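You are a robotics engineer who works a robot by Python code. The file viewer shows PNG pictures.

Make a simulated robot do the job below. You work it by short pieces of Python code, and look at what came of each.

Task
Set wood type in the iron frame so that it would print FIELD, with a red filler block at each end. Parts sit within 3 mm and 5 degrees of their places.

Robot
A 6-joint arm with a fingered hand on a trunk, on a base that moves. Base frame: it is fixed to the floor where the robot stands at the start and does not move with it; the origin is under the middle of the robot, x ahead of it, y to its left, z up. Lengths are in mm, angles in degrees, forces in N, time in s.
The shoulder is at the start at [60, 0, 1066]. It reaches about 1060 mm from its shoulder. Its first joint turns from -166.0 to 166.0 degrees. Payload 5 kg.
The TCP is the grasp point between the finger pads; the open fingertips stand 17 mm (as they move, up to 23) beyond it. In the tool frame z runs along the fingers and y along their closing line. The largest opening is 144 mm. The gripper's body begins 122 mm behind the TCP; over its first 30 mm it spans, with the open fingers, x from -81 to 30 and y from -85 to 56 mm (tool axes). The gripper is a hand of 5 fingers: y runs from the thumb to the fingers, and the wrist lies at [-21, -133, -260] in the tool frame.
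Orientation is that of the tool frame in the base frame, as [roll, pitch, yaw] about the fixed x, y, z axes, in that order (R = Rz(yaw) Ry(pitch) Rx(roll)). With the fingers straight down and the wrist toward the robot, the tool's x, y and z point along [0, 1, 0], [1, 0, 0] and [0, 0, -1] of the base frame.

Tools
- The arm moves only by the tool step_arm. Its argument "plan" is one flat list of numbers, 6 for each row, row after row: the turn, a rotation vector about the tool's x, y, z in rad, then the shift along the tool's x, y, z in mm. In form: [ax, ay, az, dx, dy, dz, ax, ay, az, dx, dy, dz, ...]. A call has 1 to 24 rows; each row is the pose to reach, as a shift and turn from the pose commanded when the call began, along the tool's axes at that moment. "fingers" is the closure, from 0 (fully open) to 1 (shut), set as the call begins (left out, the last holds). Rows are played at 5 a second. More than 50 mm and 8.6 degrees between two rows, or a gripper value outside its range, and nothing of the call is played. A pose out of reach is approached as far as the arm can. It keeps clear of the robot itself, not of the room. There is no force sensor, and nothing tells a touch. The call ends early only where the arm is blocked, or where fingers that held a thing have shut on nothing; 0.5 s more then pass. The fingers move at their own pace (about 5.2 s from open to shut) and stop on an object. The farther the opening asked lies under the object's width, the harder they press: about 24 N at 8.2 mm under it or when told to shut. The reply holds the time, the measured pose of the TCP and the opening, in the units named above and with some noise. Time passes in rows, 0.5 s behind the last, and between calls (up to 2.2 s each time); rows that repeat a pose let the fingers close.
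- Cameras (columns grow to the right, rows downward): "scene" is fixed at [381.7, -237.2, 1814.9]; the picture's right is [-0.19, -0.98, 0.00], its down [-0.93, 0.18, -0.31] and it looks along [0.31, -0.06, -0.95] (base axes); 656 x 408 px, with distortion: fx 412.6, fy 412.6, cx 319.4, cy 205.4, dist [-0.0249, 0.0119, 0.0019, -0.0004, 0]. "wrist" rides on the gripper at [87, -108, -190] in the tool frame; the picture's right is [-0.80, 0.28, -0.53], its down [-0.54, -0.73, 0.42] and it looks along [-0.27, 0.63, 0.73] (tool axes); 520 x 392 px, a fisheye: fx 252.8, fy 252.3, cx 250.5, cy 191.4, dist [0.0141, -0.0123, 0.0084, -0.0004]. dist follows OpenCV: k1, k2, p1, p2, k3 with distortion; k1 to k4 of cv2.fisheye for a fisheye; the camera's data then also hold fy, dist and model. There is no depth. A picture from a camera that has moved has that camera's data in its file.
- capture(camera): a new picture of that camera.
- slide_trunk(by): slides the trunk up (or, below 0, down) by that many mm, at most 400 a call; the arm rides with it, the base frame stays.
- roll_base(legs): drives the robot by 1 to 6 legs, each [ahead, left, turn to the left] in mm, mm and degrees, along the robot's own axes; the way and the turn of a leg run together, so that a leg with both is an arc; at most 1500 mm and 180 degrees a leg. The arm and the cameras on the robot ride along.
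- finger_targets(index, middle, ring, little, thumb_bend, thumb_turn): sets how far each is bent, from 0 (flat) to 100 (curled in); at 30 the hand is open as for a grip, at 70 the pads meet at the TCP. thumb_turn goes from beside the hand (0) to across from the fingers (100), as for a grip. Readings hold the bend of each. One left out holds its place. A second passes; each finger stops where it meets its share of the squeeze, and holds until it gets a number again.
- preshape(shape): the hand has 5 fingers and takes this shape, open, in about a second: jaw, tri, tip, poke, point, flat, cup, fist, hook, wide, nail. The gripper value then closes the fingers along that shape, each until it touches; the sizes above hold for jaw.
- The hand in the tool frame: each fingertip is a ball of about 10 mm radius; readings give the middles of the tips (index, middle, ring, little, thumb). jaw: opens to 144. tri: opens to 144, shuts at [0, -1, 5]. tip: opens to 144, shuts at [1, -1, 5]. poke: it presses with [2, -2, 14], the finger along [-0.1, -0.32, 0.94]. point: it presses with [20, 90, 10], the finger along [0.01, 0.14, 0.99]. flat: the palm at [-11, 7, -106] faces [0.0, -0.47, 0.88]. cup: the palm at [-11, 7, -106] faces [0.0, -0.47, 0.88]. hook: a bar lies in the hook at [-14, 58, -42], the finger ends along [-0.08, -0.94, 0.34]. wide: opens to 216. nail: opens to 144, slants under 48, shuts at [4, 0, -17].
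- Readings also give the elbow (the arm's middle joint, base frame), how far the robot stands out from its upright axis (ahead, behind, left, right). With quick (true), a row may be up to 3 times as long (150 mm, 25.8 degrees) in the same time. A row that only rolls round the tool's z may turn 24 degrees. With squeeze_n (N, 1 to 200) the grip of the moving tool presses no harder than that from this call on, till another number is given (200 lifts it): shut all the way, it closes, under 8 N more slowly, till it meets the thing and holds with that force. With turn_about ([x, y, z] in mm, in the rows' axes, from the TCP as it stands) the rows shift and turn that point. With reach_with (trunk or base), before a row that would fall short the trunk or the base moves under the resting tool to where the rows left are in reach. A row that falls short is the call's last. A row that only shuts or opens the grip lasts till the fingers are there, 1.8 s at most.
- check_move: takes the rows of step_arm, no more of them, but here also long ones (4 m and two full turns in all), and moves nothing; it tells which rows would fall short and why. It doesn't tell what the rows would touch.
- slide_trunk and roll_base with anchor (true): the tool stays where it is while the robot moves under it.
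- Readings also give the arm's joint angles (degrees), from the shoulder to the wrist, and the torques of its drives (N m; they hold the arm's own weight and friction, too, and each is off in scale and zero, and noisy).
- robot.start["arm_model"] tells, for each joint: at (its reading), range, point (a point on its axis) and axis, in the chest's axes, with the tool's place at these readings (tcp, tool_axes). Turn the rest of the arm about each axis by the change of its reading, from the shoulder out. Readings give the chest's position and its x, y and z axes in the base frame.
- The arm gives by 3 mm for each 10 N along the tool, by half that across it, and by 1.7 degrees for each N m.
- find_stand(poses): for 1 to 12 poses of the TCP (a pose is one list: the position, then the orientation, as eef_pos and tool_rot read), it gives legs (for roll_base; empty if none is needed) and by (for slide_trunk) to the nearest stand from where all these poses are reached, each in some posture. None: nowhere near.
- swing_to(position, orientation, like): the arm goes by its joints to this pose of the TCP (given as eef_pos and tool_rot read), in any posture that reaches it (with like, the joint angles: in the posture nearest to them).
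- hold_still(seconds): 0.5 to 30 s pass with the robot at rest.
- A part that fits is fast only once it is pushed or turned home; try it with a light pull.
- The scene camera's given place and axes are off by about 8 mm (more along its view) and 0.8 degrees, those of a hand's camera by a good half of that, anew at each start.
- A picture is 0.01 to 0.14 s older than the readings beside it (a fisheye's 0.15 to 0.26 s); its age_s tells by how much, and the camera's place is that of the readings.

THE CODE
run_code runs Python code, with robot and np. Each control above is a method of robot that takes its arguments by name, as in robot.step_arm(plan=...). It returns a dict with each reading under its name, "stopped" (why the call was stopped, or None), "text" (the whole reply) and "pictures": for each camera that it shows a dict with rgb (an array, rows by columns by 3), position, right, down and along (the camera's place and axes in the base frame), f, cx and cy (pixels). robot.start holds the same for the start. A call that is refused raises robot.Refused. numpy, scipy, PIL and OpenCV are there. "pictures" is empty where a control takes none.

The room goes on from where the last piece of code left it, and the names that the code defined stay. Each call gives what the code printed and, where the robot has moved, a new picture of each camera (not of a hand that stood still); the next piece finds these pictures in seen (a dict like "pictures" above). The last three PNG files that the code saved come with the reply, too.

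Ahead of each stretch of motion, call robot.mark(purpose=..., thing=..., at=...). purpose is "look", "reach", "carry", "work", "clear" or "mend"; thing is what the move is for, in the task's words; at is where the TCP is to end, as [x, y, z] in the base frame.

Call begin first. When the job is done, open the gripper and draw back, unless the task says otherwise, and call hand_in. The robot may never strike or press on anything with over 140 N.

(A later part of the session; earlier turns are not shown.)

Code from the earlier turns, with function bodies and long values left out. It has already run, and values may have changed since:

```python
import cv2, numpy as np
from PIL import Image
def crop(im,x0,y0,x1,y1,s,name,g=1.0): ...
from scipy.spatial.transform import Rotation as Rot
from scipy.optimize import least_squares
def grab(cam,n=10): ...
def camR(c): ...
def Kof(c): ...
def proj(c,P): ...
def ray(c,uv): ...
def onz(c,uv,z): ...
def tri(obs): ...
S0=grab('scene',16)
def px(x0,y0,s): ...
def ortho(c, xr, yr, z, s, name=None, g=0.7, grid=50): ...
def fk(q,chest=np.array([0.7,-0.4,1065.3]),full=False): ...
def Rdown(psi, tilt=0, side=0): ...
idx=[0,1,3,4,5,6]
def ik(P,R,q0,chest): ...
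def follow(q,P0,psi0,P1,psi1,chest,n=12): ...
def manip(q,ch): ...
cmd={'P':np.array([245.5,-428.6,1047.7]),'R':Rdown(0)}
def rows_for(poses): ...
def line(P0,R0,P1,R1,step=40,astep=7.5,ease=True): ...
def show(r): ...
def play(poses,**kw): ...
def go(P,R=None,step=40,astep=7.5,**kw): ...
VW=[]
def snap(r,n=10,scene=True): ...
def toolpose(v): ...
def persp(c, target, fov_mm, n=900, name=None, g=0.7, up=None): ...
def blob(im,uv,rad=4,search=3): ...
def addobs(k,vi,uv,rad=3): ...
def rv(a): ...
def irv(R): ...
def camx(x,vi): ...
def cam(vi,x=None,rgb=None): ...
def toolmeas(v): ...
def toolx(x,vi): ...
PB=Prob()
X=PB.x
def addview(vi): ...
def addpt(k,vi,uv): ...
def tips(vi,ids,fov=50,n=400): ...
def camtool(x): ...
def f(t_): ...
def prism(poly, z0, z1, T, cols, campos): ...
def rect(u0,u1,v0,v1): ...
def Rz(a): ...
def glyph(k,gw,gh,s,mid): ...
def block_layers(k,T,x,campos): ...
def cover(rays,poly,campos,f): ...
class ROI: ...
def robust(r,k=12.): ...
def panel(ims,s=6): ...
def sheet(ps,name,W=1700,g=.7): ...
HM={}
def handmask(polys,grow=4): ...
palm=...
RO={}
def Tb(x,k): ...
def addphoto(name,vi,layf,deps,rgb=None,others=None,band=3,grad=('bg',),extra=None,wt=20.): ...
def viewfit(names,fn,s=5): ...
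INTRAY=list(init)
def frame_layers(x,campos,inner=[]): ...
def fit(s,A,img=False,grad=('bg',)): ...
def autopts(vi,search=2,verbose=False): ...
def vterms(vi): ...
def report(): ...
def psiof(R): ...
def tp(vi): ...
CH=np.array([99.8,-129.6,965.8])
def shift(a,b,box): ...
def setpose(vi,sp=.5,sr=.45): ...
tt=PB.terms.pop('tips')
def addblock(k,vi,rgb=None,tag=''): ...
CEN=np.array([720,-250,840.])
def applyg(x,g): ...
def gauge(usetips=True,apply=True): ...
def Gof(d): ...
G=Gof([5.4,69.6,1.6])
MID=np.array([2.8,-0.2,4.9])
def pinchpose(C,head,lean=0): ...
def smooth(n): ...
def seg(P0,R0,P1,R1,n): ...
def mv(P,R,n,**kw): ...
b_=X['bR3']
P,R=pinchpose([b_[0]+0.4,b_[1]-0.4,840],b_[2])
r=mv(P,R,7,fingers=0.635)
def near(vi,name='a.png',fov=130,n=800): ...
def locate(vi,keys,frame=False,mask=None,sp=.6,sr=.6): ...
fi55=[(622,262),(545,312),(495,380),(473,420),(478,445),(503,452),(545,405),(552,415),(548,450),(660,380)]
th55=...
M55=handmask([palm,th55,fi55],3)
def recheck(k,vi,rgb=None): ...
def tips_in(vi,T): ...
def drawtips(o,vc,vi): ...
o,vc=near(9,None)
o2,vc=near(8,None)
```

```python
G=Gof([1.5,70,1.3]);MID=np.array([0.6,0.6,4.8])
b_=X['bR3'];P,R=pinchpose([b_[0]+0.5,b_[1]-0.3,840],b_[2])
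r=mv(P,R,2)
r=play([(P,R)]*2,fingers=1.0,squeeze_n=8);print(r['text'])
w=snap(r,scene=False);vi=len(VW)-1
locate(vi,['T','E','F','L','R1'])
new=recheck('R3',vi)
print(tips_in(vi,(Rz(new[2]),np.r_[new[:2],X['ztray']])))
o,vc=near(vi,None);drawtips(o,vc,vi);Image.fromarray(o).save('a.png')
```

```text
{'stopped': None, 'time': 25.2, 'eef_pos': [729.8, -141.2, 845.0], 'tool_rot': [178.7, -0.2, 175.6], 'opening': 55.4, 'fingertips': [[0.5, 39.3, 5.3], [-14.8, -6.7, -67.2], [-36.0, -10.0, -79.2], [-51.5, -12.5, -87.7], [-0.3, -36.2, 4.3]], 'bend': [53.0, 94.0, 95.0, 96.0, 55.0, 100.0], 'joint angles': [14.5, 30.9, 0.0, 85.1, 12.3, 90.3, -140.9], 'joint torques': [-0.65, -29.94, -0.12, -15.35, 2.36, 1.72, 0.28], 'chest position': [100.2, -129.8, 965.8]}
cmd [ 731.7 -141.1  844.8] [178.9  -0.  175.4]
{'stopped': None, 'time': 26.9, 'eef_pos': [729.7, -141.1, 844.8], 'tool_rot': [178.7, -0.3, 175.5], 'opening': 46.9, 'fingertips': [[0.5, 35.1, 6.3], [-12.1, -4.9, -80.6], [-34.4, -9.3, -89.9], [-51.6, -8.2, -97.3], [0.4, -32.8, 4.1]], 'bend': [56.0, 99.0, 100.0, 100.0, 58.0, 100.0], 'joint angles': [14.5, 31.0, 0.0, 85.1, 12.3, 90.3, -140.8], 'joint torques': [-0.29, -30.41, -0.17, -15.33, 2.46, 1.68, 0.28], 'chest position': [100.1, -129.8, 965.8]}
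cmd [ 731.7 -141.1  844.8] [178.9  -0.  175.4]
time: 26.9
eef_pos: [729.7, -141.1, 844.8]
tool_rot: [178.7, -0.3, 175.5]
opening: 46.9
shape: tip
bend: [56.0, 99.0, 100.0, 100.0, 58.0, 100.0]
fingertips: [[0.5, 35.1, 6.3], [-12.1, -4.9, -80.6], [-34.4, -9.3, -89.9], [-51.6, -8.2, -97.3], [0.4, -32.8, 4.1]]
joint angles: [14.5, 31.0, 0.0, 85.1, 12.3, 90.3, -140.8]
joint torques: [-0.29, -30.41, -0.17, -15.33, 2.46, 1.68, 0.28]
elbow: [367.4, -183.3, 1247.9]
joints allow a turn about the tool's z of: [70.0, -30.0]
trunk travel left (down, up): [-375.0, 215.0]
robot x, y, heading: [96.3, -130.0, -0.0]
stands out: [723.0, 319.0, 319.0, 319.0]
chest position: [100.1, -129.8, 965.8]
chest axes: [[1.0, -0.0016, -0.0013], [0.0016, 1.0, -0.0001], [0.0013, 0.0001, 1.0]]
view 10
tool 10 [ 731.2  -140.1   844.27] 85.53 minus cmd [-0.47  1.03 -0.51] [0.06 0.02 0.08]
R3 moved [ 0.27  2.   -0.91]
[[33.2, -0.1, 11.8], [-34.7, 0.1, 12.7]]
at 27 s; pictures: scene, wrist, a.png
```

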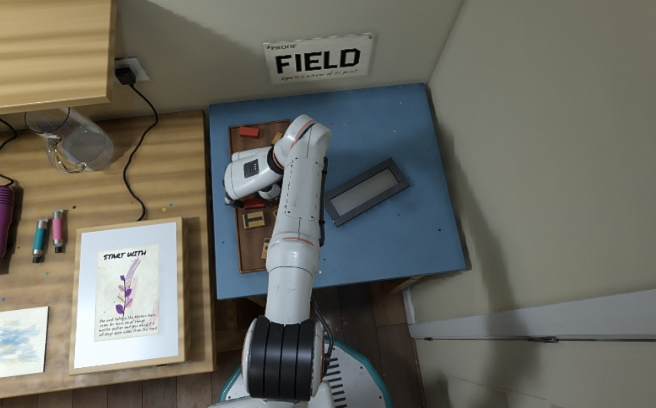

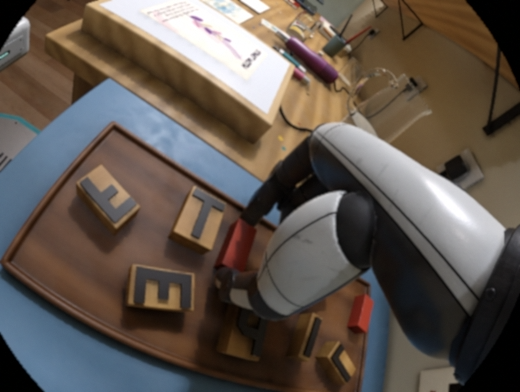

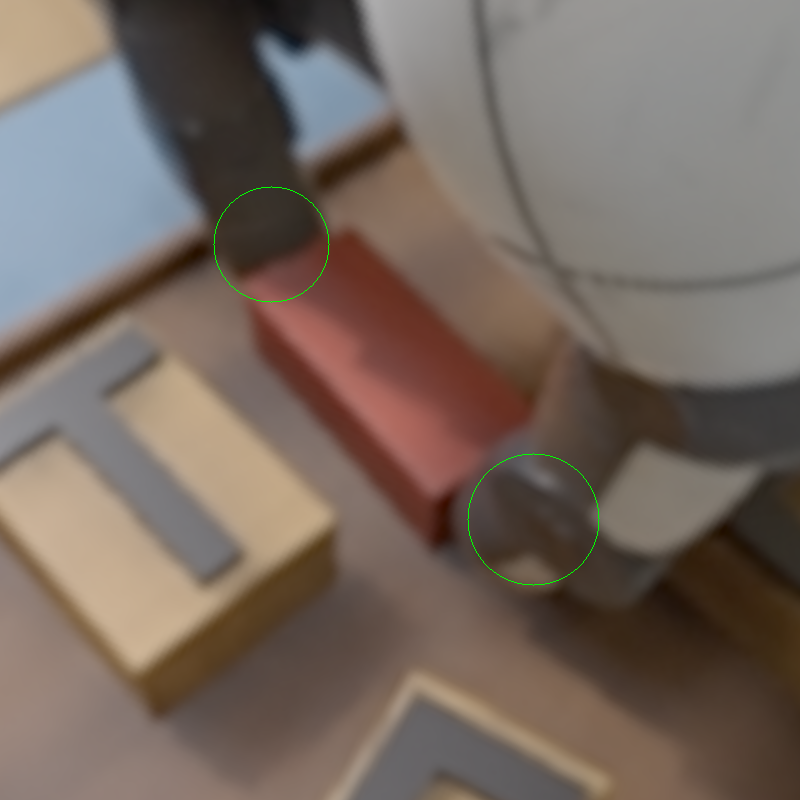

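```python
def sstep(t,a,b): s=np.clip((t-a)/(b-a),0,1);return 3*s*s-2*s**3
def arc(P1,R1,ztop,nup=4,ndown=4,ov0=1,ov1=2,nmin=5,hold=1):
    P0,R0=cmd['P'],cmd['R'];P1=np.array(P1,float);rvv=Rot.from_matrix(R0.T@R1).as_rotvec()
    nh=int(np.ceil(max(nmin,1.5*np.linalg.norm((P1-P0)[:2])/44,1.5*np.degrees(np.linalg.norm(rvv))/8.4)))
    a=nup-ov0;b=a+nh;c=b-ov1;n=c+ndown;out=[]
    for t in range(1,n+1):
        k=sstep(t,a,b);P=P0+(P1-P0)*k;P[2]=P0[2]+(ztop-P0[2])*sstep(t,0,nup)+(P1[2]-ztop)*sstep(t,c,n)
        out.append((P,R0@Rot.from_rotvec(rvv*k).as_matrix()))
    return out+[out[-1]]*hold
def fpt(u,v,z): return np.r_[X['fr'][:2]+Rz(X['fr'][2])[:2,:2]@[u,v],z]
def infr(P): return np.r_[Rz(X['fr'][2])[:2,:2].T@(np.array(P)[:2]-X['fr'][:2]),P[2]]
# pose of the held block in the tool frame
P_,R_=toolx(X,10);HELD=(R_.T@Rz(new[2]),R_.T@(np.r_[new[:2],X['ztray']]-P_));print(HELD)
def toolfor(u,v,z,dyaw=0):
    R=Rz(X['fr'][2]+dyaw)@HELD[0].T;return fpt(u,v,z)-R@HELD[1],R
P,R=toolfor(0,75,840)
robot.mark(purpose='carry',thing='red filler block',at=toolfor(0,77.3,831)[0].round(1).tolist())
ps=arc(P,R,884);print(len(ps))
r=play(ps)
INTRAY.remove('R3')
w=snap(r);vi=len(VW)-1
near(vi);
```

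```text
(array([[ 3.99133696e-03,  9.99991699e-01,  8.19848836e-04],
       [ 9.99799519e-01, -4.00665388e-03,  1.96180708e-02],
       [ 1.96211928e-02,  7.41382141e-04, -9.99807211e-01]]), array([ 0.44661935,  1.62940904, 17.42903228]))
18
{'stopped': None, 'time': 31.8, 'eef_pos': [683.1, -349.6, 856.8], 'tool_rot': [179.1, -0.2, 108.6], 'opening': 46.3, 'fingertips': [[0.3, 34.0, 4.9], [-11.8, -2.8, -84.6], [-36.5, -6.8, -92.8], [-53.2, -8.1, -99.5], [-0.1, -32.1, 4.0]], 'bend': [56.0, 100.0, 100.0, 100.0, 59.0, 100.0], 'joint angles': [35.3, 13.8, 0.0, 108.1, 32.7, 50.9, -97.6], 'joint torques': [-0.64, -25.64, -0.33, -16.64, 2.09, 0.16, 0.22], 'chest position': [99.8, -129.7, 965.7]}
cmd [ 684.6 -349.5  857.4] [178.9  -0.  108.7]
view 11
at 32 s; pictures: scene, wrist, a.png
```

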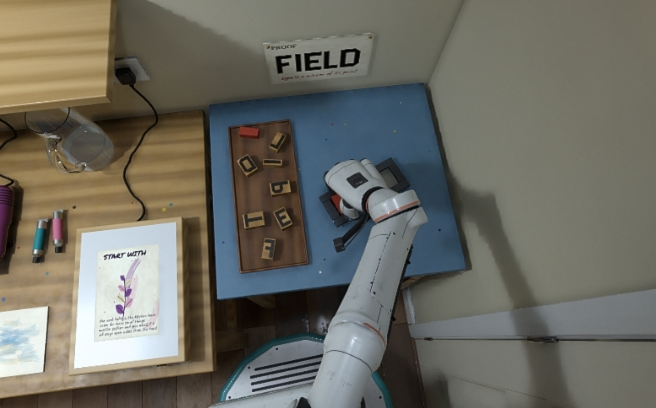

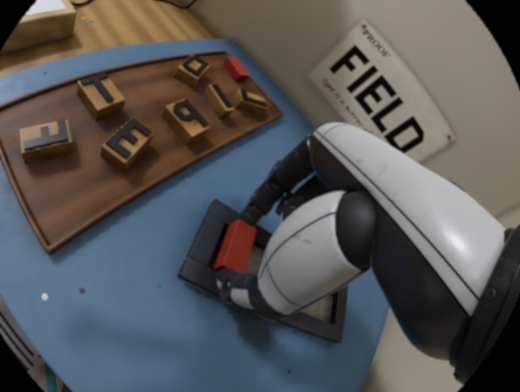

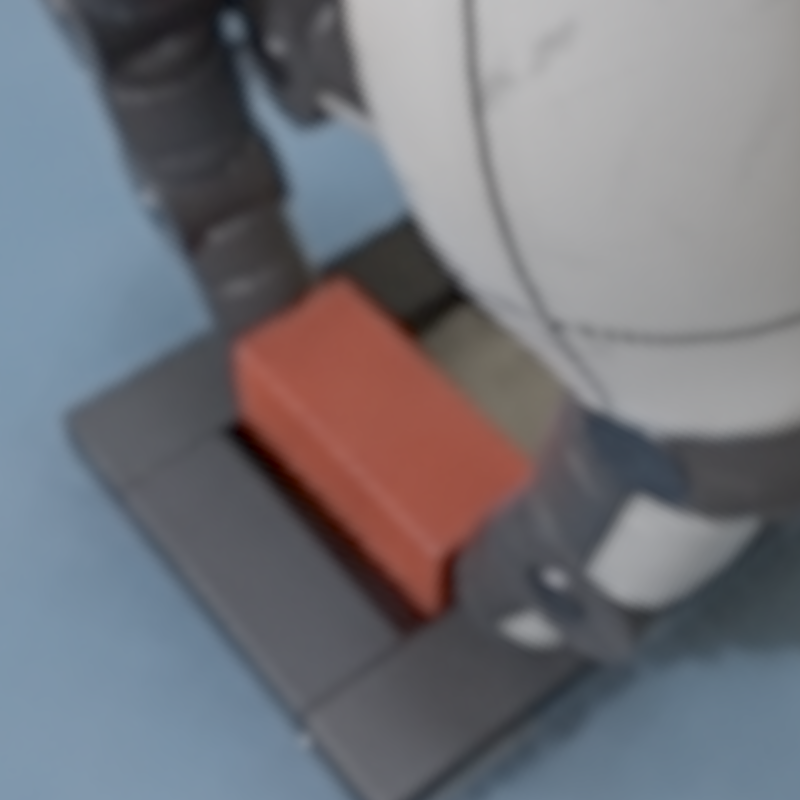

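```python
thg=[(745,400),(715,380),(660,382),(600,410),(550,455),(526,503),(513,540),(478,543),(452,534),(432,543),(428,580),(442,606),(500,625),(540,642),(575,636),(680,580),(740,530)]
fig=[(622,262),(545,320),(500,390),(478,430),(500,440),(512,445),(545,412),(555,425),(548,450),(660,380)]
MG=handmask([palm,thg,fig],2)
PLACED=[]
def Tf(x,k):
    u,v,a=x['f'+k];Rf=Rz(x['fr'][2]);return Rz(x['fr'][2]+a),np.r_[x['fr'][:2],x['frd'][4]]+Rf@[u,v,0]
def Th(x,key):
    u,v,z,a,rx,ry=x[key];Rf=Rz(x['fr'][2]);return Rz(x['fr'][2]+a)@Rot.from_euler('xy',[rx,ry],degrees=True).as_matrix(),np.r_[x['fr'][:2],x['frd'][4]]+Rf@[u,v,z]
def hvec(T):
    M=Rz(X['fr'][2]).T@T[0];e=Rot.from_matrix(M).as_euler('xyz',degrees=True);q_=infr(T[1]);return np.array([q_[0],q_[1],q_[2]-X['frd'][4],e[2],e[0],e[1]])
def world_layers(x,p,placed,held=None):
    items=[(k,Tf(x,k)) for k in placed]
    high=held is not None and x[held[1]][2]>6
    if held is not None: items.append((held[0],Th(x,held[1])))
    vdir=Rz(x['fr'][2])[:,1];items.sort(key=lambda it:-abs((it[1][1]-p)@vdir))
    inner=[L for k,T in items for L in block_layers(k,T,x,p)]
    return frame_layers(x,p,inner)
def addphoto2(name,vi,layf,focus,deps,rgb=None,hide=None,band=3,grad=('bg',),extra=None,wt=20.):
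    c=cam(vi,rgb=rgb);p,R=camx(X,vi);Ls=focus(X,p);si=0 if vi=='S' else 1
    ro=ROI(c,np.vstack([q for L in Ls for q,_ in L]))
    A=ro.alphas(Ls,p,R,.5);ker=cv2.getStructuringElement(cv2.MORPH_ELLIPSE,(2*band+1,2*band+1))
    ro.mask=cv2.dilate((A['bg']<.5).astype(np.uint8),ker)>0
    if hide: ro.mask&=ro.alphas(hide(X,p),p,R,1.3)['bg']>.97
    if vi!='S': ro.mask&=HM[vi][ro.y0:ro.y1,ro.x0:ro.x1]
    if extra is not None: ro.mask&=extra[ro.y0:ro.y1,ro.x0:ro.x1]
    def f(x,img=False):
        p,R=camx(x,vi);r_=ro.fit(ro.alphas(layf(x,p),p,R,x['sig'][si]),img,grad)
        return r_ if img else robust(r_)/wt
    RO[name]=(ro,f);PB.add(name,deps+['cam%s'%vi,'sig'],f)
CUR={'held':None}
def addframe(vi):
    pl=list(PLACED);hd=CUR['held']
    hide=lambda x,p:[L for k in pl for L in block_layers(k,Tf(x,k),x,p)]+(block_layers(hd[0],Th(x,hd[1]),x,p) if hd else [])
    addphoto2('fr_%s'%vi,vi,frame_layers,frame_layers,['fr','frd','ztab'],hide=hide if (pl or hd) else None,grad=('bg','floor','ft'))
def fitheld(k,vi,keys):
    global HELD
    key='h%s_%d'%(k,vi);P,R=toolmeas(VW[vi])[:2];X[key]=hvec((R@HELD[0],P+R@HELD[1]));CUR['held']=(k,key)
    locate(vi,keys,frame=True,mask=MG)
    P,R=toolx(X,vi);X[key]=hvec((R@HELD[0],P+R@HELD[1]));h0=X[key].copy();pl=list(PLACED);H0=HELD
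    def pri(x):
        P,R=toolx(x,vi);T=Th(x,key);return np.r_[(R.T@(T[1]-P)-H0[1])/[1.5,1.5,.25],np.degrees(irv(R.T@T[0]@H0[0].T)/300)/[.6,1.,2]]
    PB.add('pri'+key,[key,'fr','frd','cam%d'%vi],pri)
    for rep in range(2):
        addphoto2('hd'+key,vi,lambda x,p:world_layers(x,p,pl,(k,key)),lambda x,p:block_layers(k,Th(x,key),x,p),[key,'w'+k[0],'dims','fr','frd'],grad=('floor','ft',k+'t'),band=4)
        PB.solve(['pri'+key,'hd'+key],lambda d:d==key,verbose=False)
    T=Th(X,key);HELD=(R.T@T[0],R.T@(T[1]-P))
    print('held u,v,z,yaw,roll,pitch: before',h0.round(2),'fit',X[key].round(2),'in tool',HELD[1].round(2))
    CUR['held']=None
    return key
key=fitheld('R3',11,['T','E','F','P','D','L','R1'])
old=X['fr'].copy(),X['frd'].copy()
PB.solve(['fr_11'],lambda d:d=='fr',verbose=False);print(X['fr']-old[0]);X['fr']=old[0]
PB.solve(it=2);gauge();report();tp(11);print(X[key].round(2))
viewfit(['fr_11','hd'+key],'a.png',5)
def wire(o,vc,Ls,col):
    for L in Ls:
        for q_,_ in L: cv2.polylines(o,[np.round(proj(vc,q_)*8).astype(np.int32)],True,col,1,cv2.LINE_AA,3)
def overlay(vi,k=None,key=None,name='b.png',fov=120):
    o,vc=near(vi,None,fov,900);raw=o.copy();p=vc['position'];wire(o,vc,frame_layers(X,p)[1:],(255,255,0))
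    for j in PLACED: wire(o,vc,block_layers(j,Tf(X,j),X,p)[:1],(0,255,255))
    if k: wire(o,vc,block_layers(k,Th(X,key),X,p)[:1],(0,255,0))
    Image.fromarray(np.hstack([raw,o])).save(name)
overlay(11,'R3',key)
```

```text
tool 11 [ 683.79 -350.47  857.07] 18.54 minus cmd [-0.8  -1.01 -0.33] [ 0.16  0.3  -0.19]
held u,v,z,yaw,roll,pitch: before [-1.15 74.37 12.52 -0.19  0.25  0.24] fit [-1.75 74.54 12.58  1.6  -0.58 -0.5 ] in tool [ 0.61  1.03 17.35]
[-0.00346316  0.01253464  0.07182457]
cost 31619.0 step 0.67
cost 31122.8 step 1.45
gauge [-0.26 -0.69 -0.19 -0.23 -0.03 -5.51  6.68 -0.61 -1.25 -2.5   0.87] [0.31 0.28 0.83 0.28 0.26 0.3  0.29 0.79 0.16 0.16 0.32] 52.6
he [-5.51  6.68 -0.61 -1.25 -2.5   0.87]; ztab [822.15]; bR1 [ 930.56 -154.39   72.08]; bR2 [ 770.87 -141.68   83.35]; bL [ 886.1  -224.6   -38.72]; bD [ 835.86 -136.46   23.27]; bI [ 830.02 -201.48   76.45]; bP [ 757.26 -209.92   88.  ]; bT [ 686.87 -131.58   89.76]; bE [ 677.5  -202.77  196.39]; bF [ 608.87 -156.2   -18.31]; wR [21.94]; wL [25.9]; wD [33.57]; wI [15.28]; wP [31.77]; wT [35.59]; wE [29.2]; wF [27.52]; dims [49.13 19.85 17.8   2.58 43.23  8.6   1.48  4.67]; ztray [826.51]; sig [0.37 0.98]; fr [ 710.65 -419.38   19.04]; frd [ 51.23 177.63  19.7  834.31 826.67  19.77]; bR3 [ 730.55 -140.4    86.76]; hR3_11 [-1.36 74.22 12.51  1.65 -0.86 -0.62]; 
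tool 11 [ 683.65 -350.37  857.26] 18.55 minus cmd [-0.93 -0.91 -0.14] [ 0.17  0.32 -0.18]
[-1.36 74.22 12.51  1.65 -0.86 -0.62]
at 32 s; pictures: a.png, b.png
```

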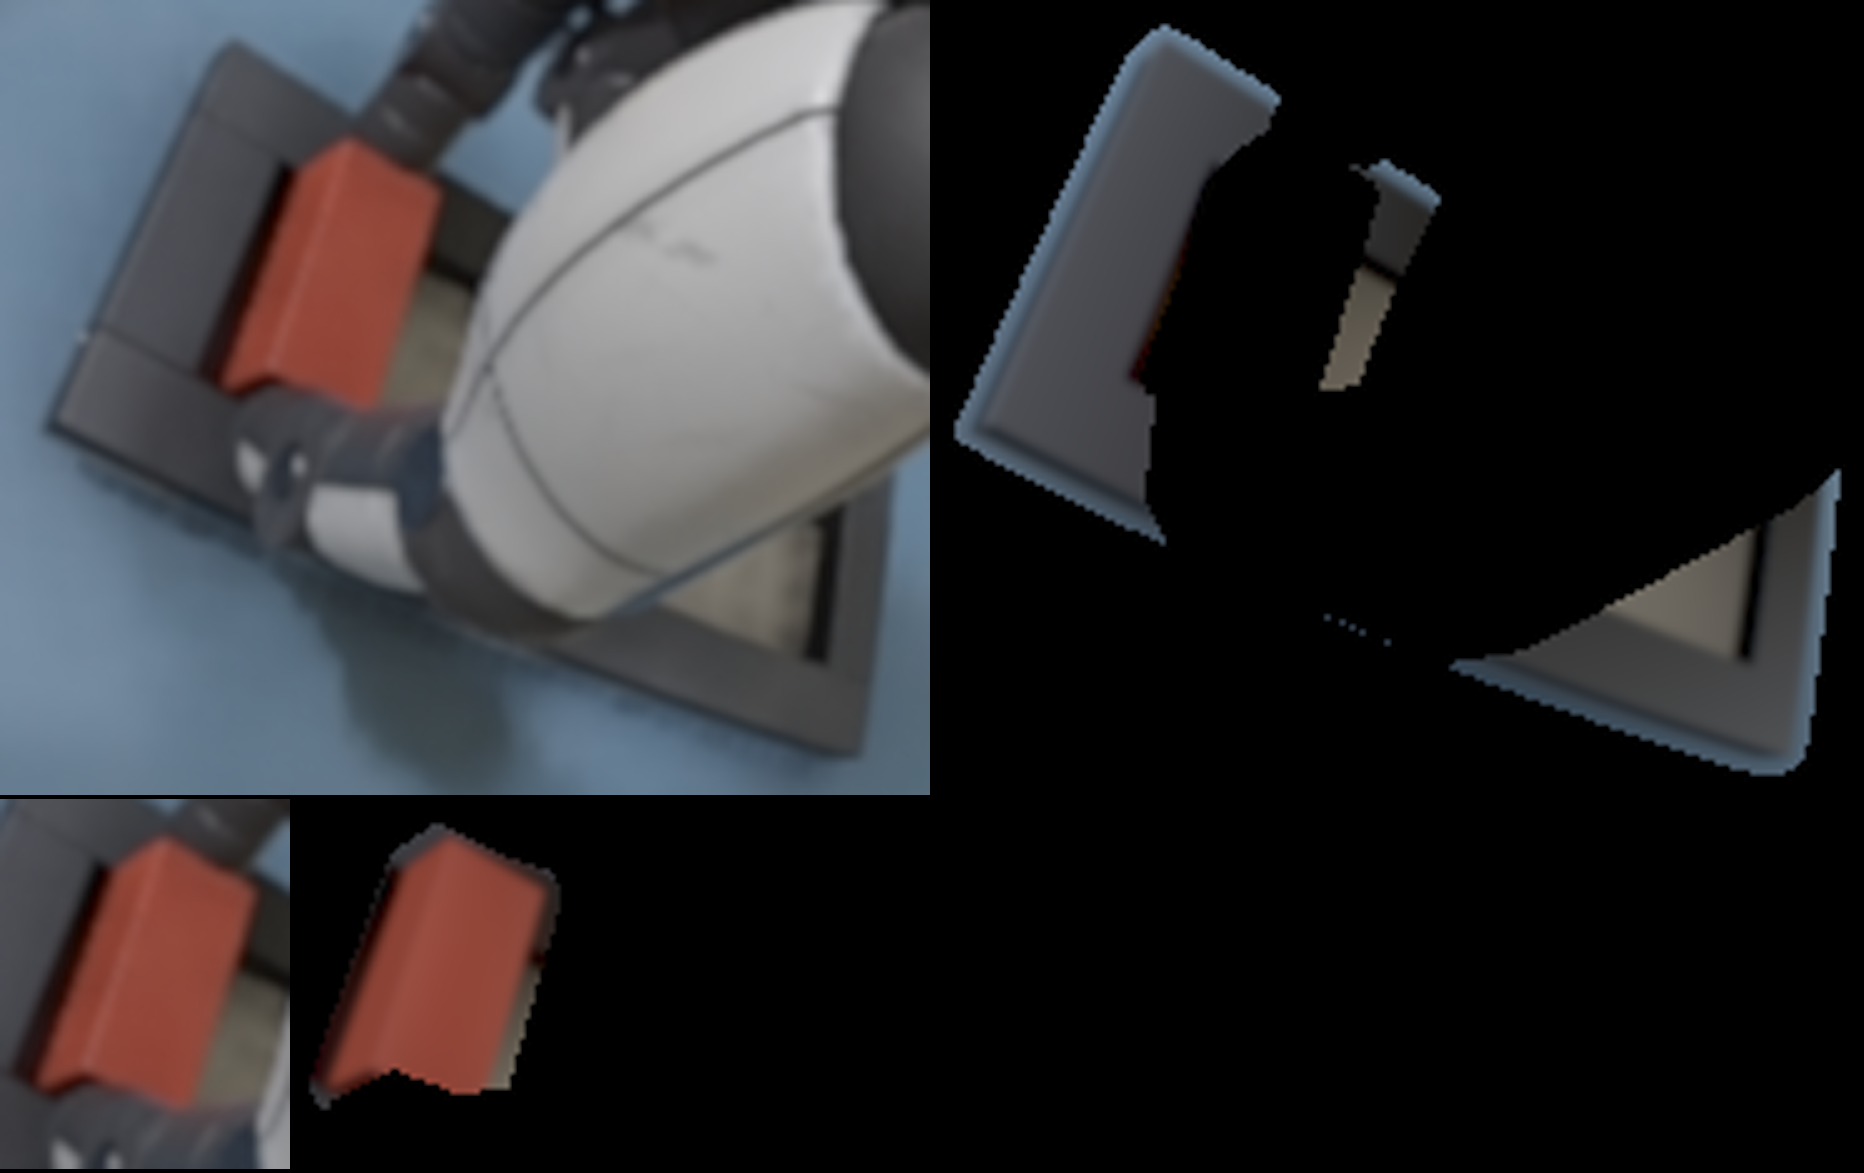

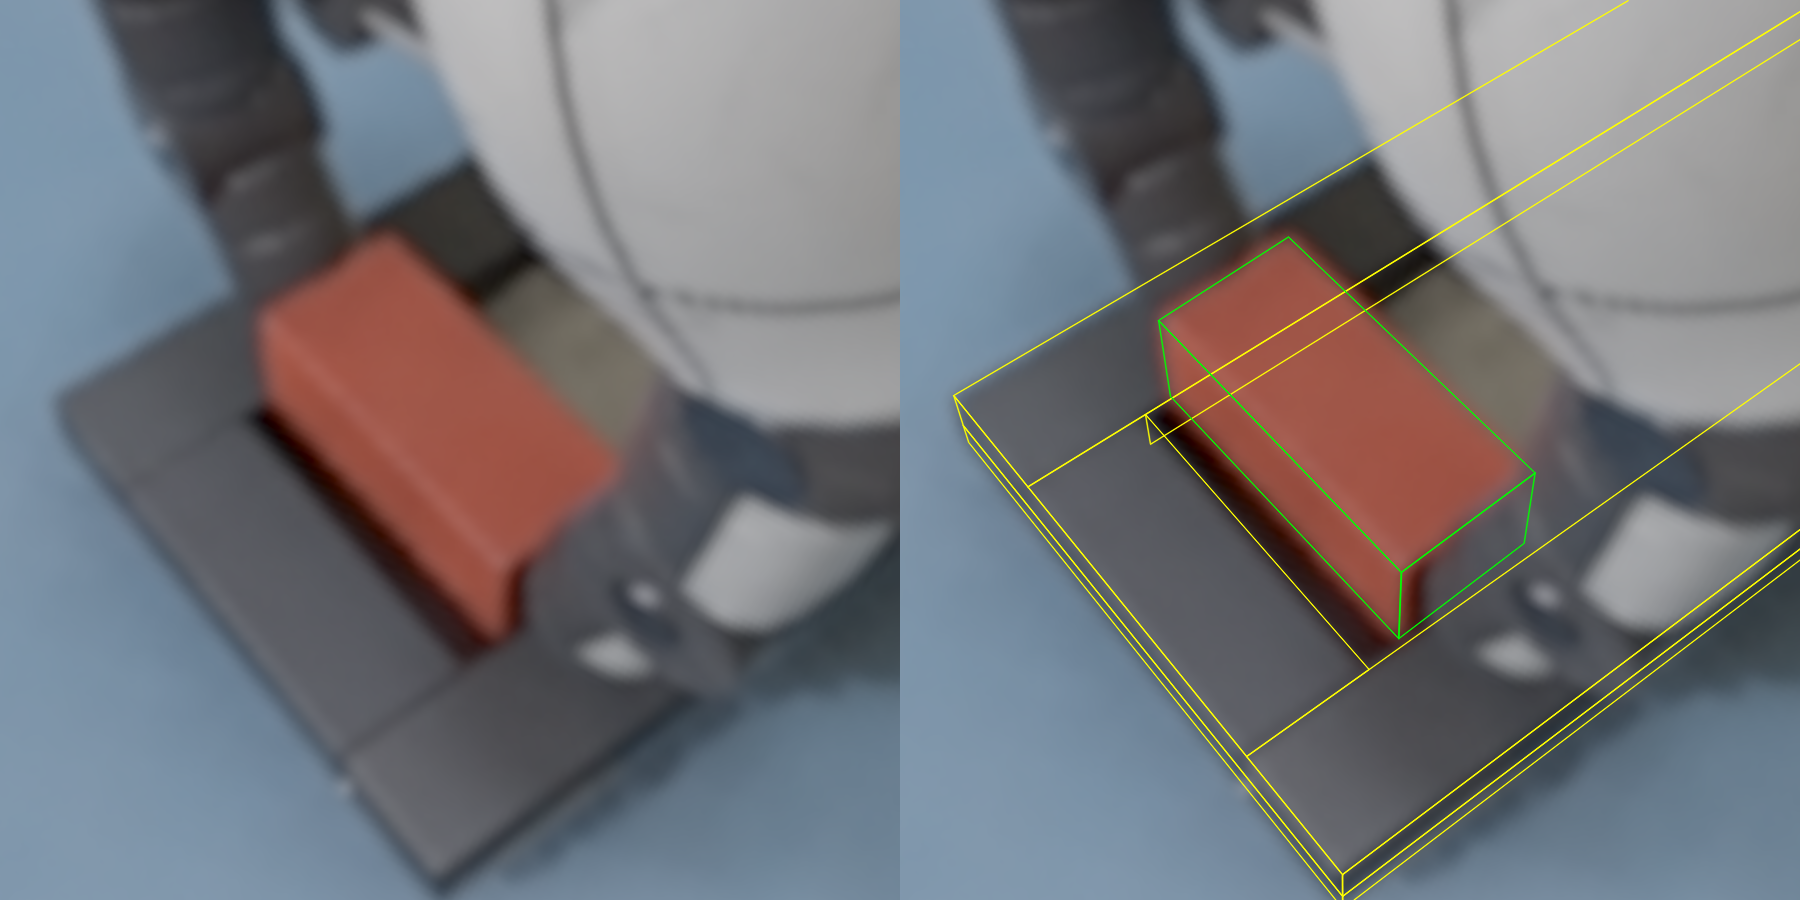

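```python
GAM=2.2
PB.solve(it=2);gauge();report();print(X[key].round(2))
def corrected(key,u,v,z,yaw=0,level=0.):
    h=X[key];T0=Th(X,key);T1=Th({**X,'t':np.array([u,v,z,yaw,h[4]*(1-level),h[5]*(1-level)])},'t')
    D=T1[0]@T0[0].T
    return T1[1]+D@(cmd['P']-T0[1]),D@cmd['R']
P1,R1=corrected(key,0,76,10.,0.2);P2,R2=corrected(key,0,76,5.4,0.2)
r=play(seg(cmd['P'],cmd['R'],P1,R1,2)+seg(P1,R1,P2,R2,3)+[(P2,R2)])
w=snap(r);vi=len(VW)-1
key=fitheld('R3',vi,['T','E','F','P','D','L','R1'])
overlay(vi,'R3',key)
```

```text
cost 34798.3 step 1.07
cost 33609.0 step 0.57
gauge [-0.27 -0.35 -0.46 -0.    0.01 -5.53  6.87 -0.54 -1.14 -2.49  1.01] [0.31 0.28 0.83 0.28 0.26 0.3  0.29 0.79 0.16 0.16 0.32] 53.7
he [-5.53  6.87 -0.54 -1.14 -2.49  1.01]; ztab [822.23]; bR1 [ 930.28 -154.49   72.08]; bR2 [ 770.8  -141.6    83.39]; bL [ 885.91 -224.63  -38.76]; bD [ 835.78 -136.53   23.17]; bI [ 829.87 -201.55   76.42]; bP [ 757.19 -209.88   88.01]; bT [ 686.91 -131.58   89.72]; bE [ 677.51 -202.75  196.39]; bF [ 608.9  -156.21  -18.31]; wR [21.62]; wL [25.48]; wD [33.32]; wI [14.9]; wP [31.36]; wT [35.32]; wE [28.82]; wF [27.32]; dims [48.77 20.26 18.35  2.45 43.56  8.97  1.17  4.64]; ztray [826.14]; sig [0.36 0.93]; fr [ 710.45 -419.13   19.02]; frd [ 51.19 177.93  19.65 834.82 826.17  19.39]; bR3 [ 730.52 -140.31   86.8 ]; hR3_11 [-1.79 73.99 13.35  1.57 -2.16 -0.3 ]; 
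[-1.79 73.99 13.35  1.57 -2.16 -0.3 ]
{'stopped': None, 'time': 33.3, 'eef_pos': [684.2, -346.9, 852.5], 'tool_rot': [179.0, 0.0, 107.5], 'opening': 44.7, 'fingertips': [[0.5, 33.6, 6.3], [-11.8, -2.8, -84.6], [-36.5, -6.8, -92.8], [-53.2, -8.1, -99.5], [-0.1, -32.1, 4.0]], 'bend': [56.0, 100.0, 100.0, 100.0, 59.0, 100.0], 'joint angles': [34.7, 13.7, 0.0, 109.1, 33.7, 49.0, -96.5], 'joint torques': [-1.37, -21.83, -0.08, -14.13, 1.89, -0.03, 0.17], 'chest position': [99.3, -129.6, 965.9]}
cmd [ 685.6 -347.   849.4] [178.9  -0.  107.4]
view 12
tool 12 [ 684.02 -346.85  851.71] 17.49 minus cmd [-1.61  0.13  2.26] [0.23 0.46 0.13]
held u,v,z,yaw,roll,pitch: before [-0.15 77.65  8.2   0.49 -0.47 -0.37] fit [-0.24 77.24  8.11 -0.47 -1.81  0.08] in tool [ 0.2   0.95 17.44]
at 33 s; pictures: scene, wrist, b.png
```

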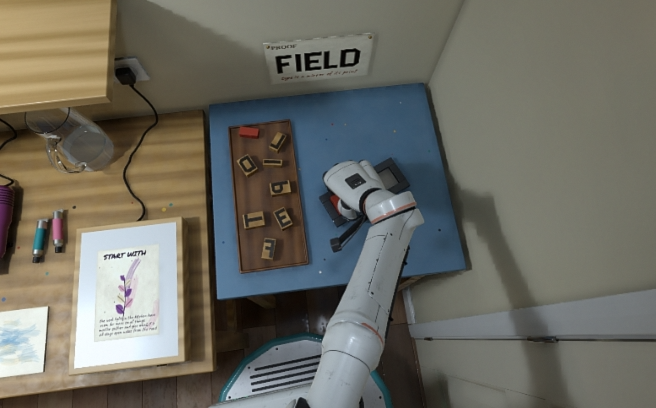

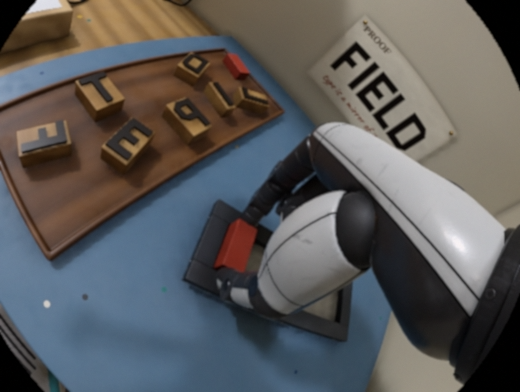

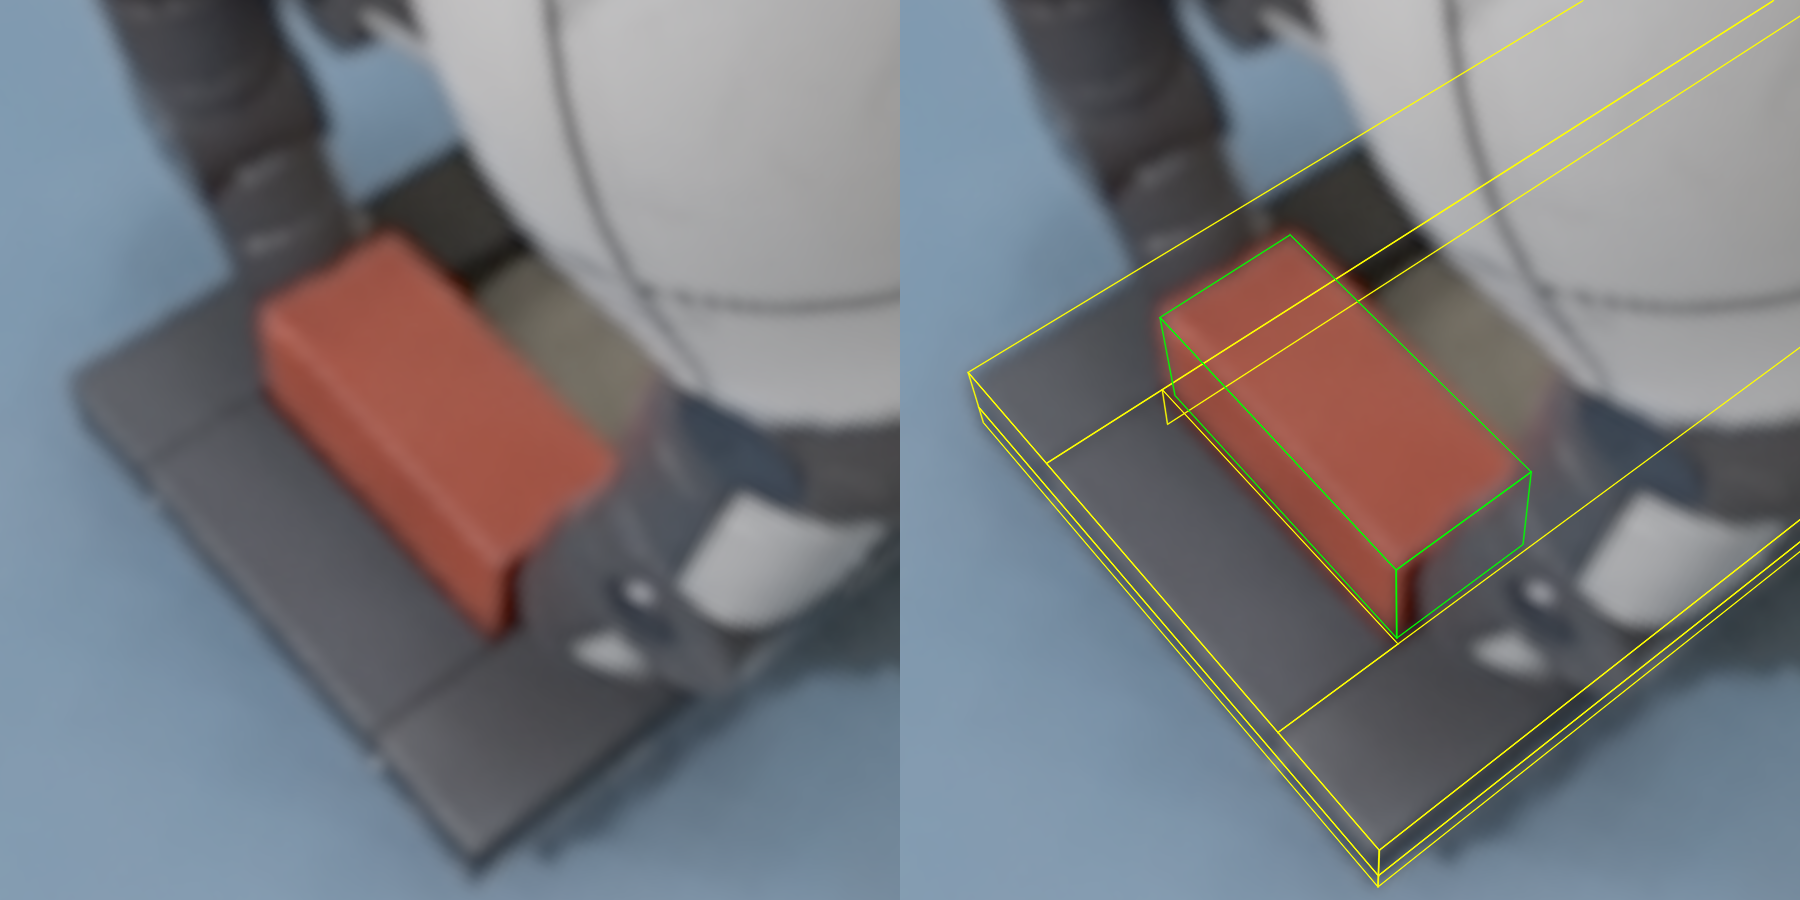

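```python
def contact(va,vb,cands):
    q=np.array(VW[vb]['read']['joint angles']);dt=(np.array(VW[vb]['read']['joint torques'])-VW[va]['read']['joint torques'])[idx];sd=np.array([.3,.5,.3,.08,.08,.03])
    for pt in cands:
        p0,r0=fk(q,CH);J=[]
        for i in idx:
            qq=q.copy();qq[i]+=.1;p,r_=fk(qq,CH);J.append(((p+r_@pt)-(p0+r0@pt))/np.radians(.1)/1000)
        J=np.array(J);F=np.linalg.lstsq(-J/sd[:,None],dt/sd,rcond=None)[0];print(pt,F.round(1),((-J@F-dt)/sd).round(1),(((-J@F-dt)/sd)**2).sum().round(1))
contact(11,12,[np.array(k) for k in([0,-32,16],[0,-24,17],[0,0,17],[0,25,17],[0,34,16],[11,25,17],[11,-24,17])])
for nm,box in dict(far=(228,214,258,234),nearL=(208,250,222,274),thumb=(214,276,262,306),index=(250,175,300,212)).items(): print(nm,shift(VW[11]['rgb'][...,:1]-VW[11]['rgb'][...,2:] if nm[0] in'fn' else VW[11]['rgb'],VW[12]['rgb'][...,:1]-VW[12]['rgb'][...,2:] if nm[0] in'fn' else VW[12]['rgb'],box))
sheet([panel([VW[i]['rgb'][195:320,190:290] for i in(11,12)],8)],'a.png',g=.55)
sheet([panel([VW[i]['scene']['rgb'][185:230,315:365] for i in(11,12)],16)],'b.png',g=.55)
```

```text
[  0 -32  16] [-1.9 -0.7  7.4] [-0.1 -0.  -0.  -0.   0.2 -0.3] 0.2
[  0 -24  17] [-2.1 -0.7  7.4] [-0.3 -0.  -0.1 -0.1  0.2 -0.2] 0.2
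[ 0  0 17] [-2.4 -0.8  7.2] [-0.7 -0.1 -0.4 -0.5  0.  -0. ] 0.9
[ 0 25 17] [-2.8 -0.9  7. ] [-1.1 -0.1 -0.7 -0.9 -0.1  0.2] 2.5
[ 0 34 16] [-2.9 -0.9  6.9] [-1.2 -0.2 -0.8 -1.  -0.1  0.3] 3.3
[11 25 17] [-2.6 -1.1  6.8] [-1.3 -0.3 -0.8 -0.9 -0.1 -0.1] 3.2
[ 11 -24  17] [-1.9 -1.   7.2] [-0.5 -0.2 -0.1 -0.2  0.2 -0.5] 0.6
far [ 0.73418605 -0.09264234]
nearL [ 0.24620128 -0.35412887]
thumb [-0.08423106 -0.6389572 ]
index [0.47010866 0.28975055]
at 33 s; pictures: a.png, b.png
```

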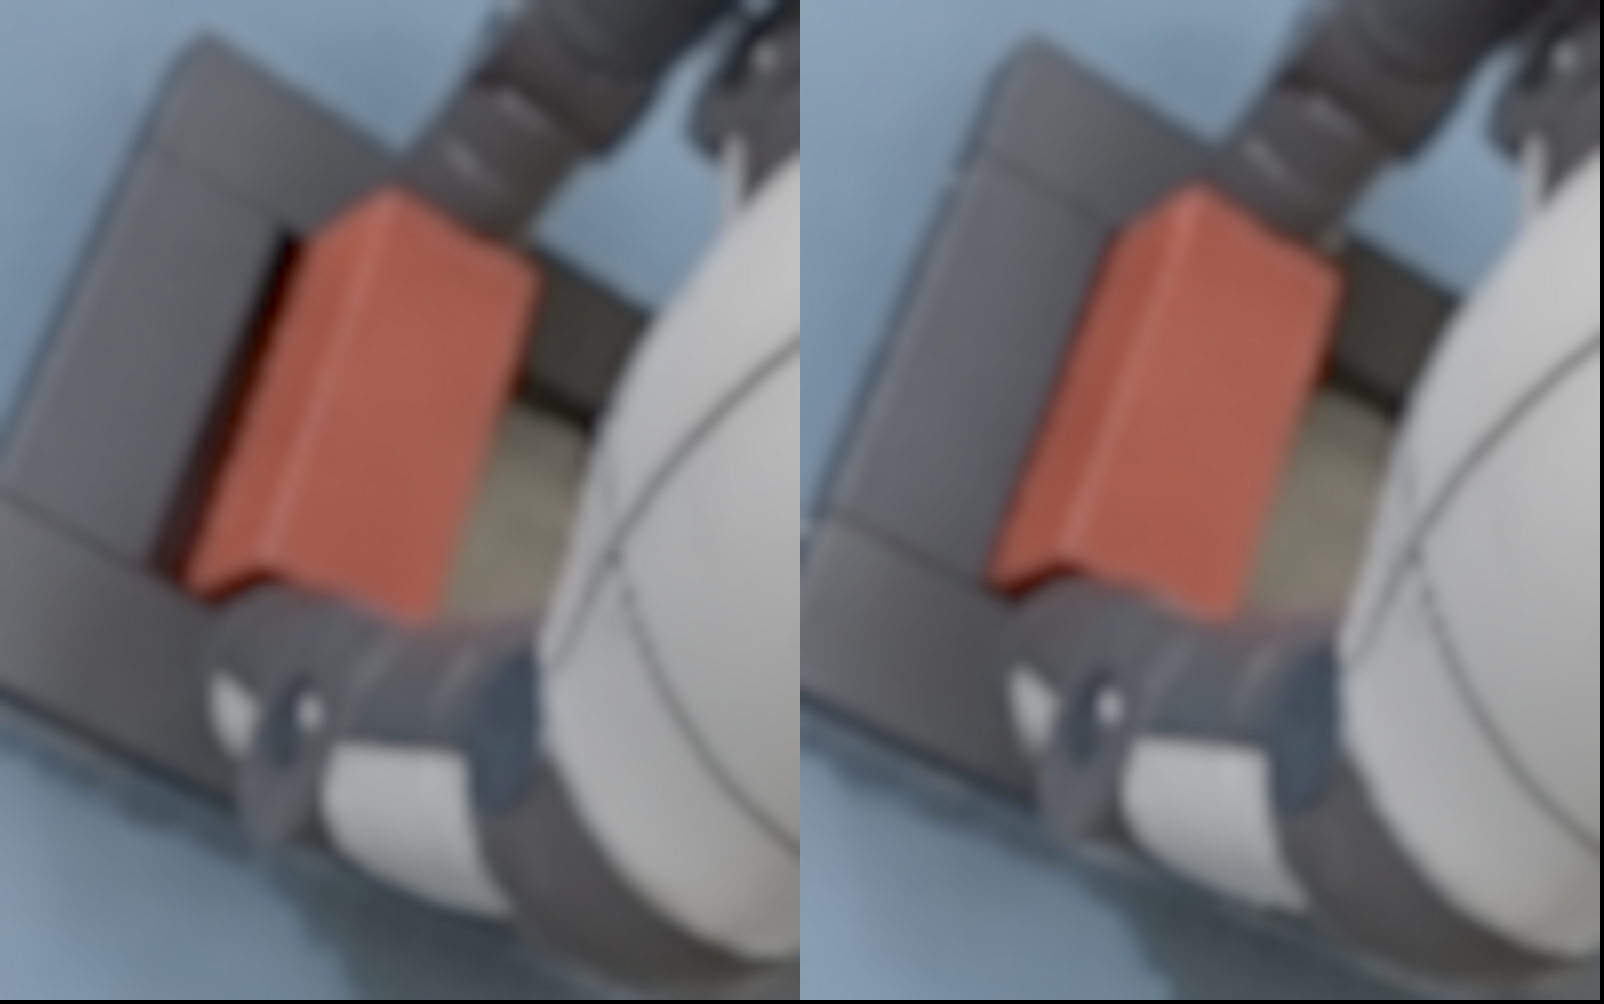

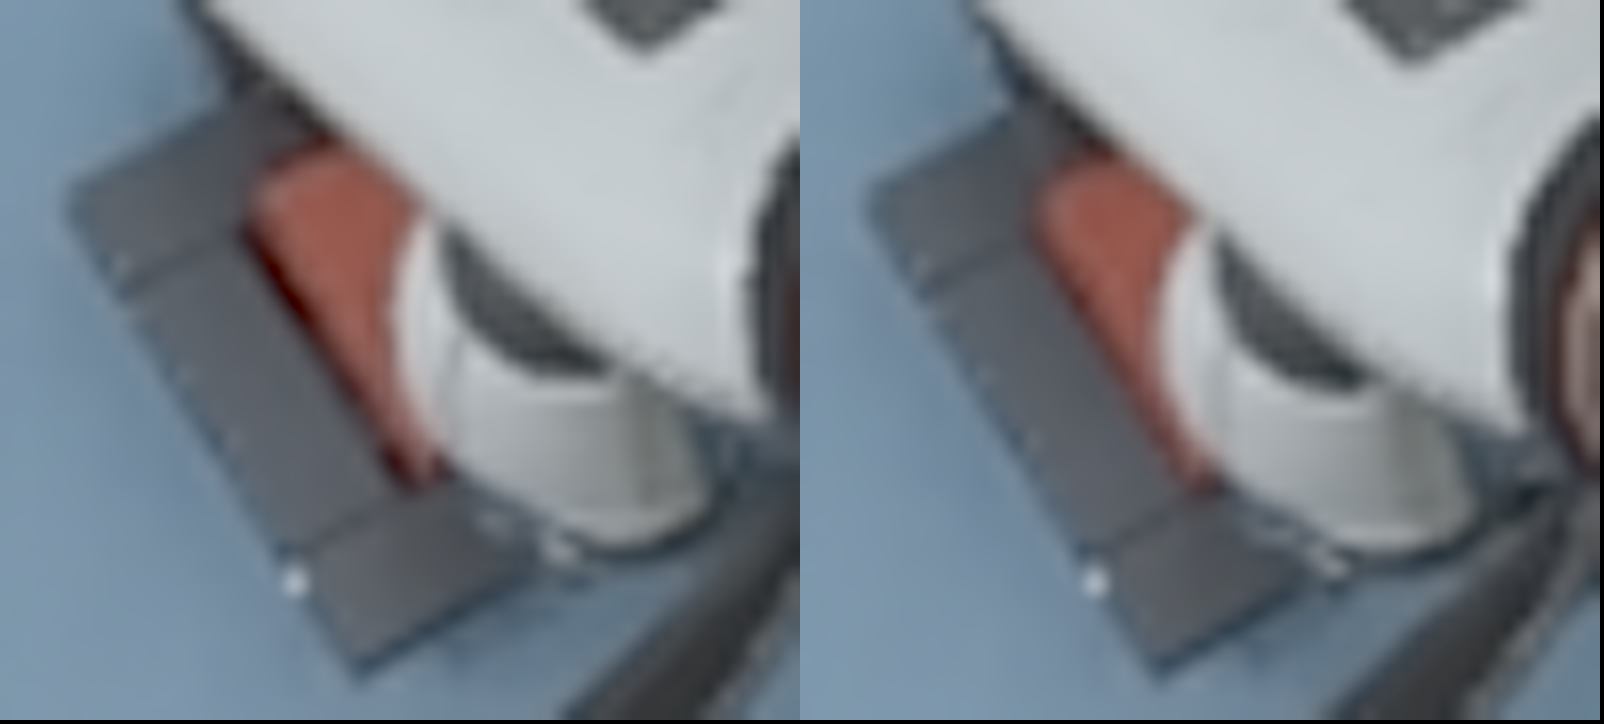

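```python
def about(pt_tool,rotvec_deg_tool,dP=(0,0,0)):
    R=cmd['R']@Rot.from_rotvec(np.radians(rotvec_deg_tool)).as_matrix();return cmd['P']+cmd['R']@pt_tool-R@pt_tool+dP,R
P,R=about(np.array([0,-32,17.]),[1.5,0,0],[0,0,2.0])
r=play(seg(cmd['P'],cmd['R'],P,R,2)+[(P,R)])
w=snap(r);vi=len(VW)-1
key=fitheld('R3',vi,['T','E','F','P','D','L','R1'])
contact(11,vi,[np.array(k) for k in([0,-32,16],[0,25,17])])
overlay(vi,'R3',key)
```

```text
{'stopped': None, 'time': 33.9, 'eef_pos': [684.2, -347.5, 851.8], 'tool_rot': [-179.6, -0.1, 107.5], 'opening': 44.7, 'fingertips': [[0.5, 33.6, 6.3], [-11.8, -2.8, -84.6], [-36.5, -6.8, -92.8], [-53.2, -8.1, -99.5], [-0.1, -32.1, 4.0]], 'bend': [56.0, 100.0, 100.0, 100.0, 59.0, 100.0], 'joint angles': [34.2, 14.0, 0.0, 108.2, 31.3, 49.2, -94.2], 'joint torques': [-0.48, -23.14, -0.14, -14.66, 1.82, 0.02, 0.19], 'chest position': [99.5, -129.6, 965.7]}
cmd [ 686.1 -346.8  850.6] [-179.6   -0.   107.4]
view 13
tool 13 [ 684.46 -346.83  851.25] 17.41 minus cmd [-1.6   0.02  0.64] [ 0.42 -0.23  0.04]
held u,v,z,yaw,roll,pitch: before [-5.000e-02  7.712e+01  7.640e+00 -5.600e-01 -1.820e+00  8.600e-01] fit [-0.17 77.08  7.61 -0.56 -2.13  0.97] in tool [ 0.16  0.83 17.47]
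[  0 -32  16] [-0.2 -0.1  4.6] [-0.9 -0.1 -0.4 -0.5  0.5 -0.6] 1.8
[ 0 25 17] [-0.8 -0.2  4.3] [-1.4 -0.2 -0.9 -1.   0.1 -0.4] 4.1
at 34 s; pictures: scene, wrist, b.png
```

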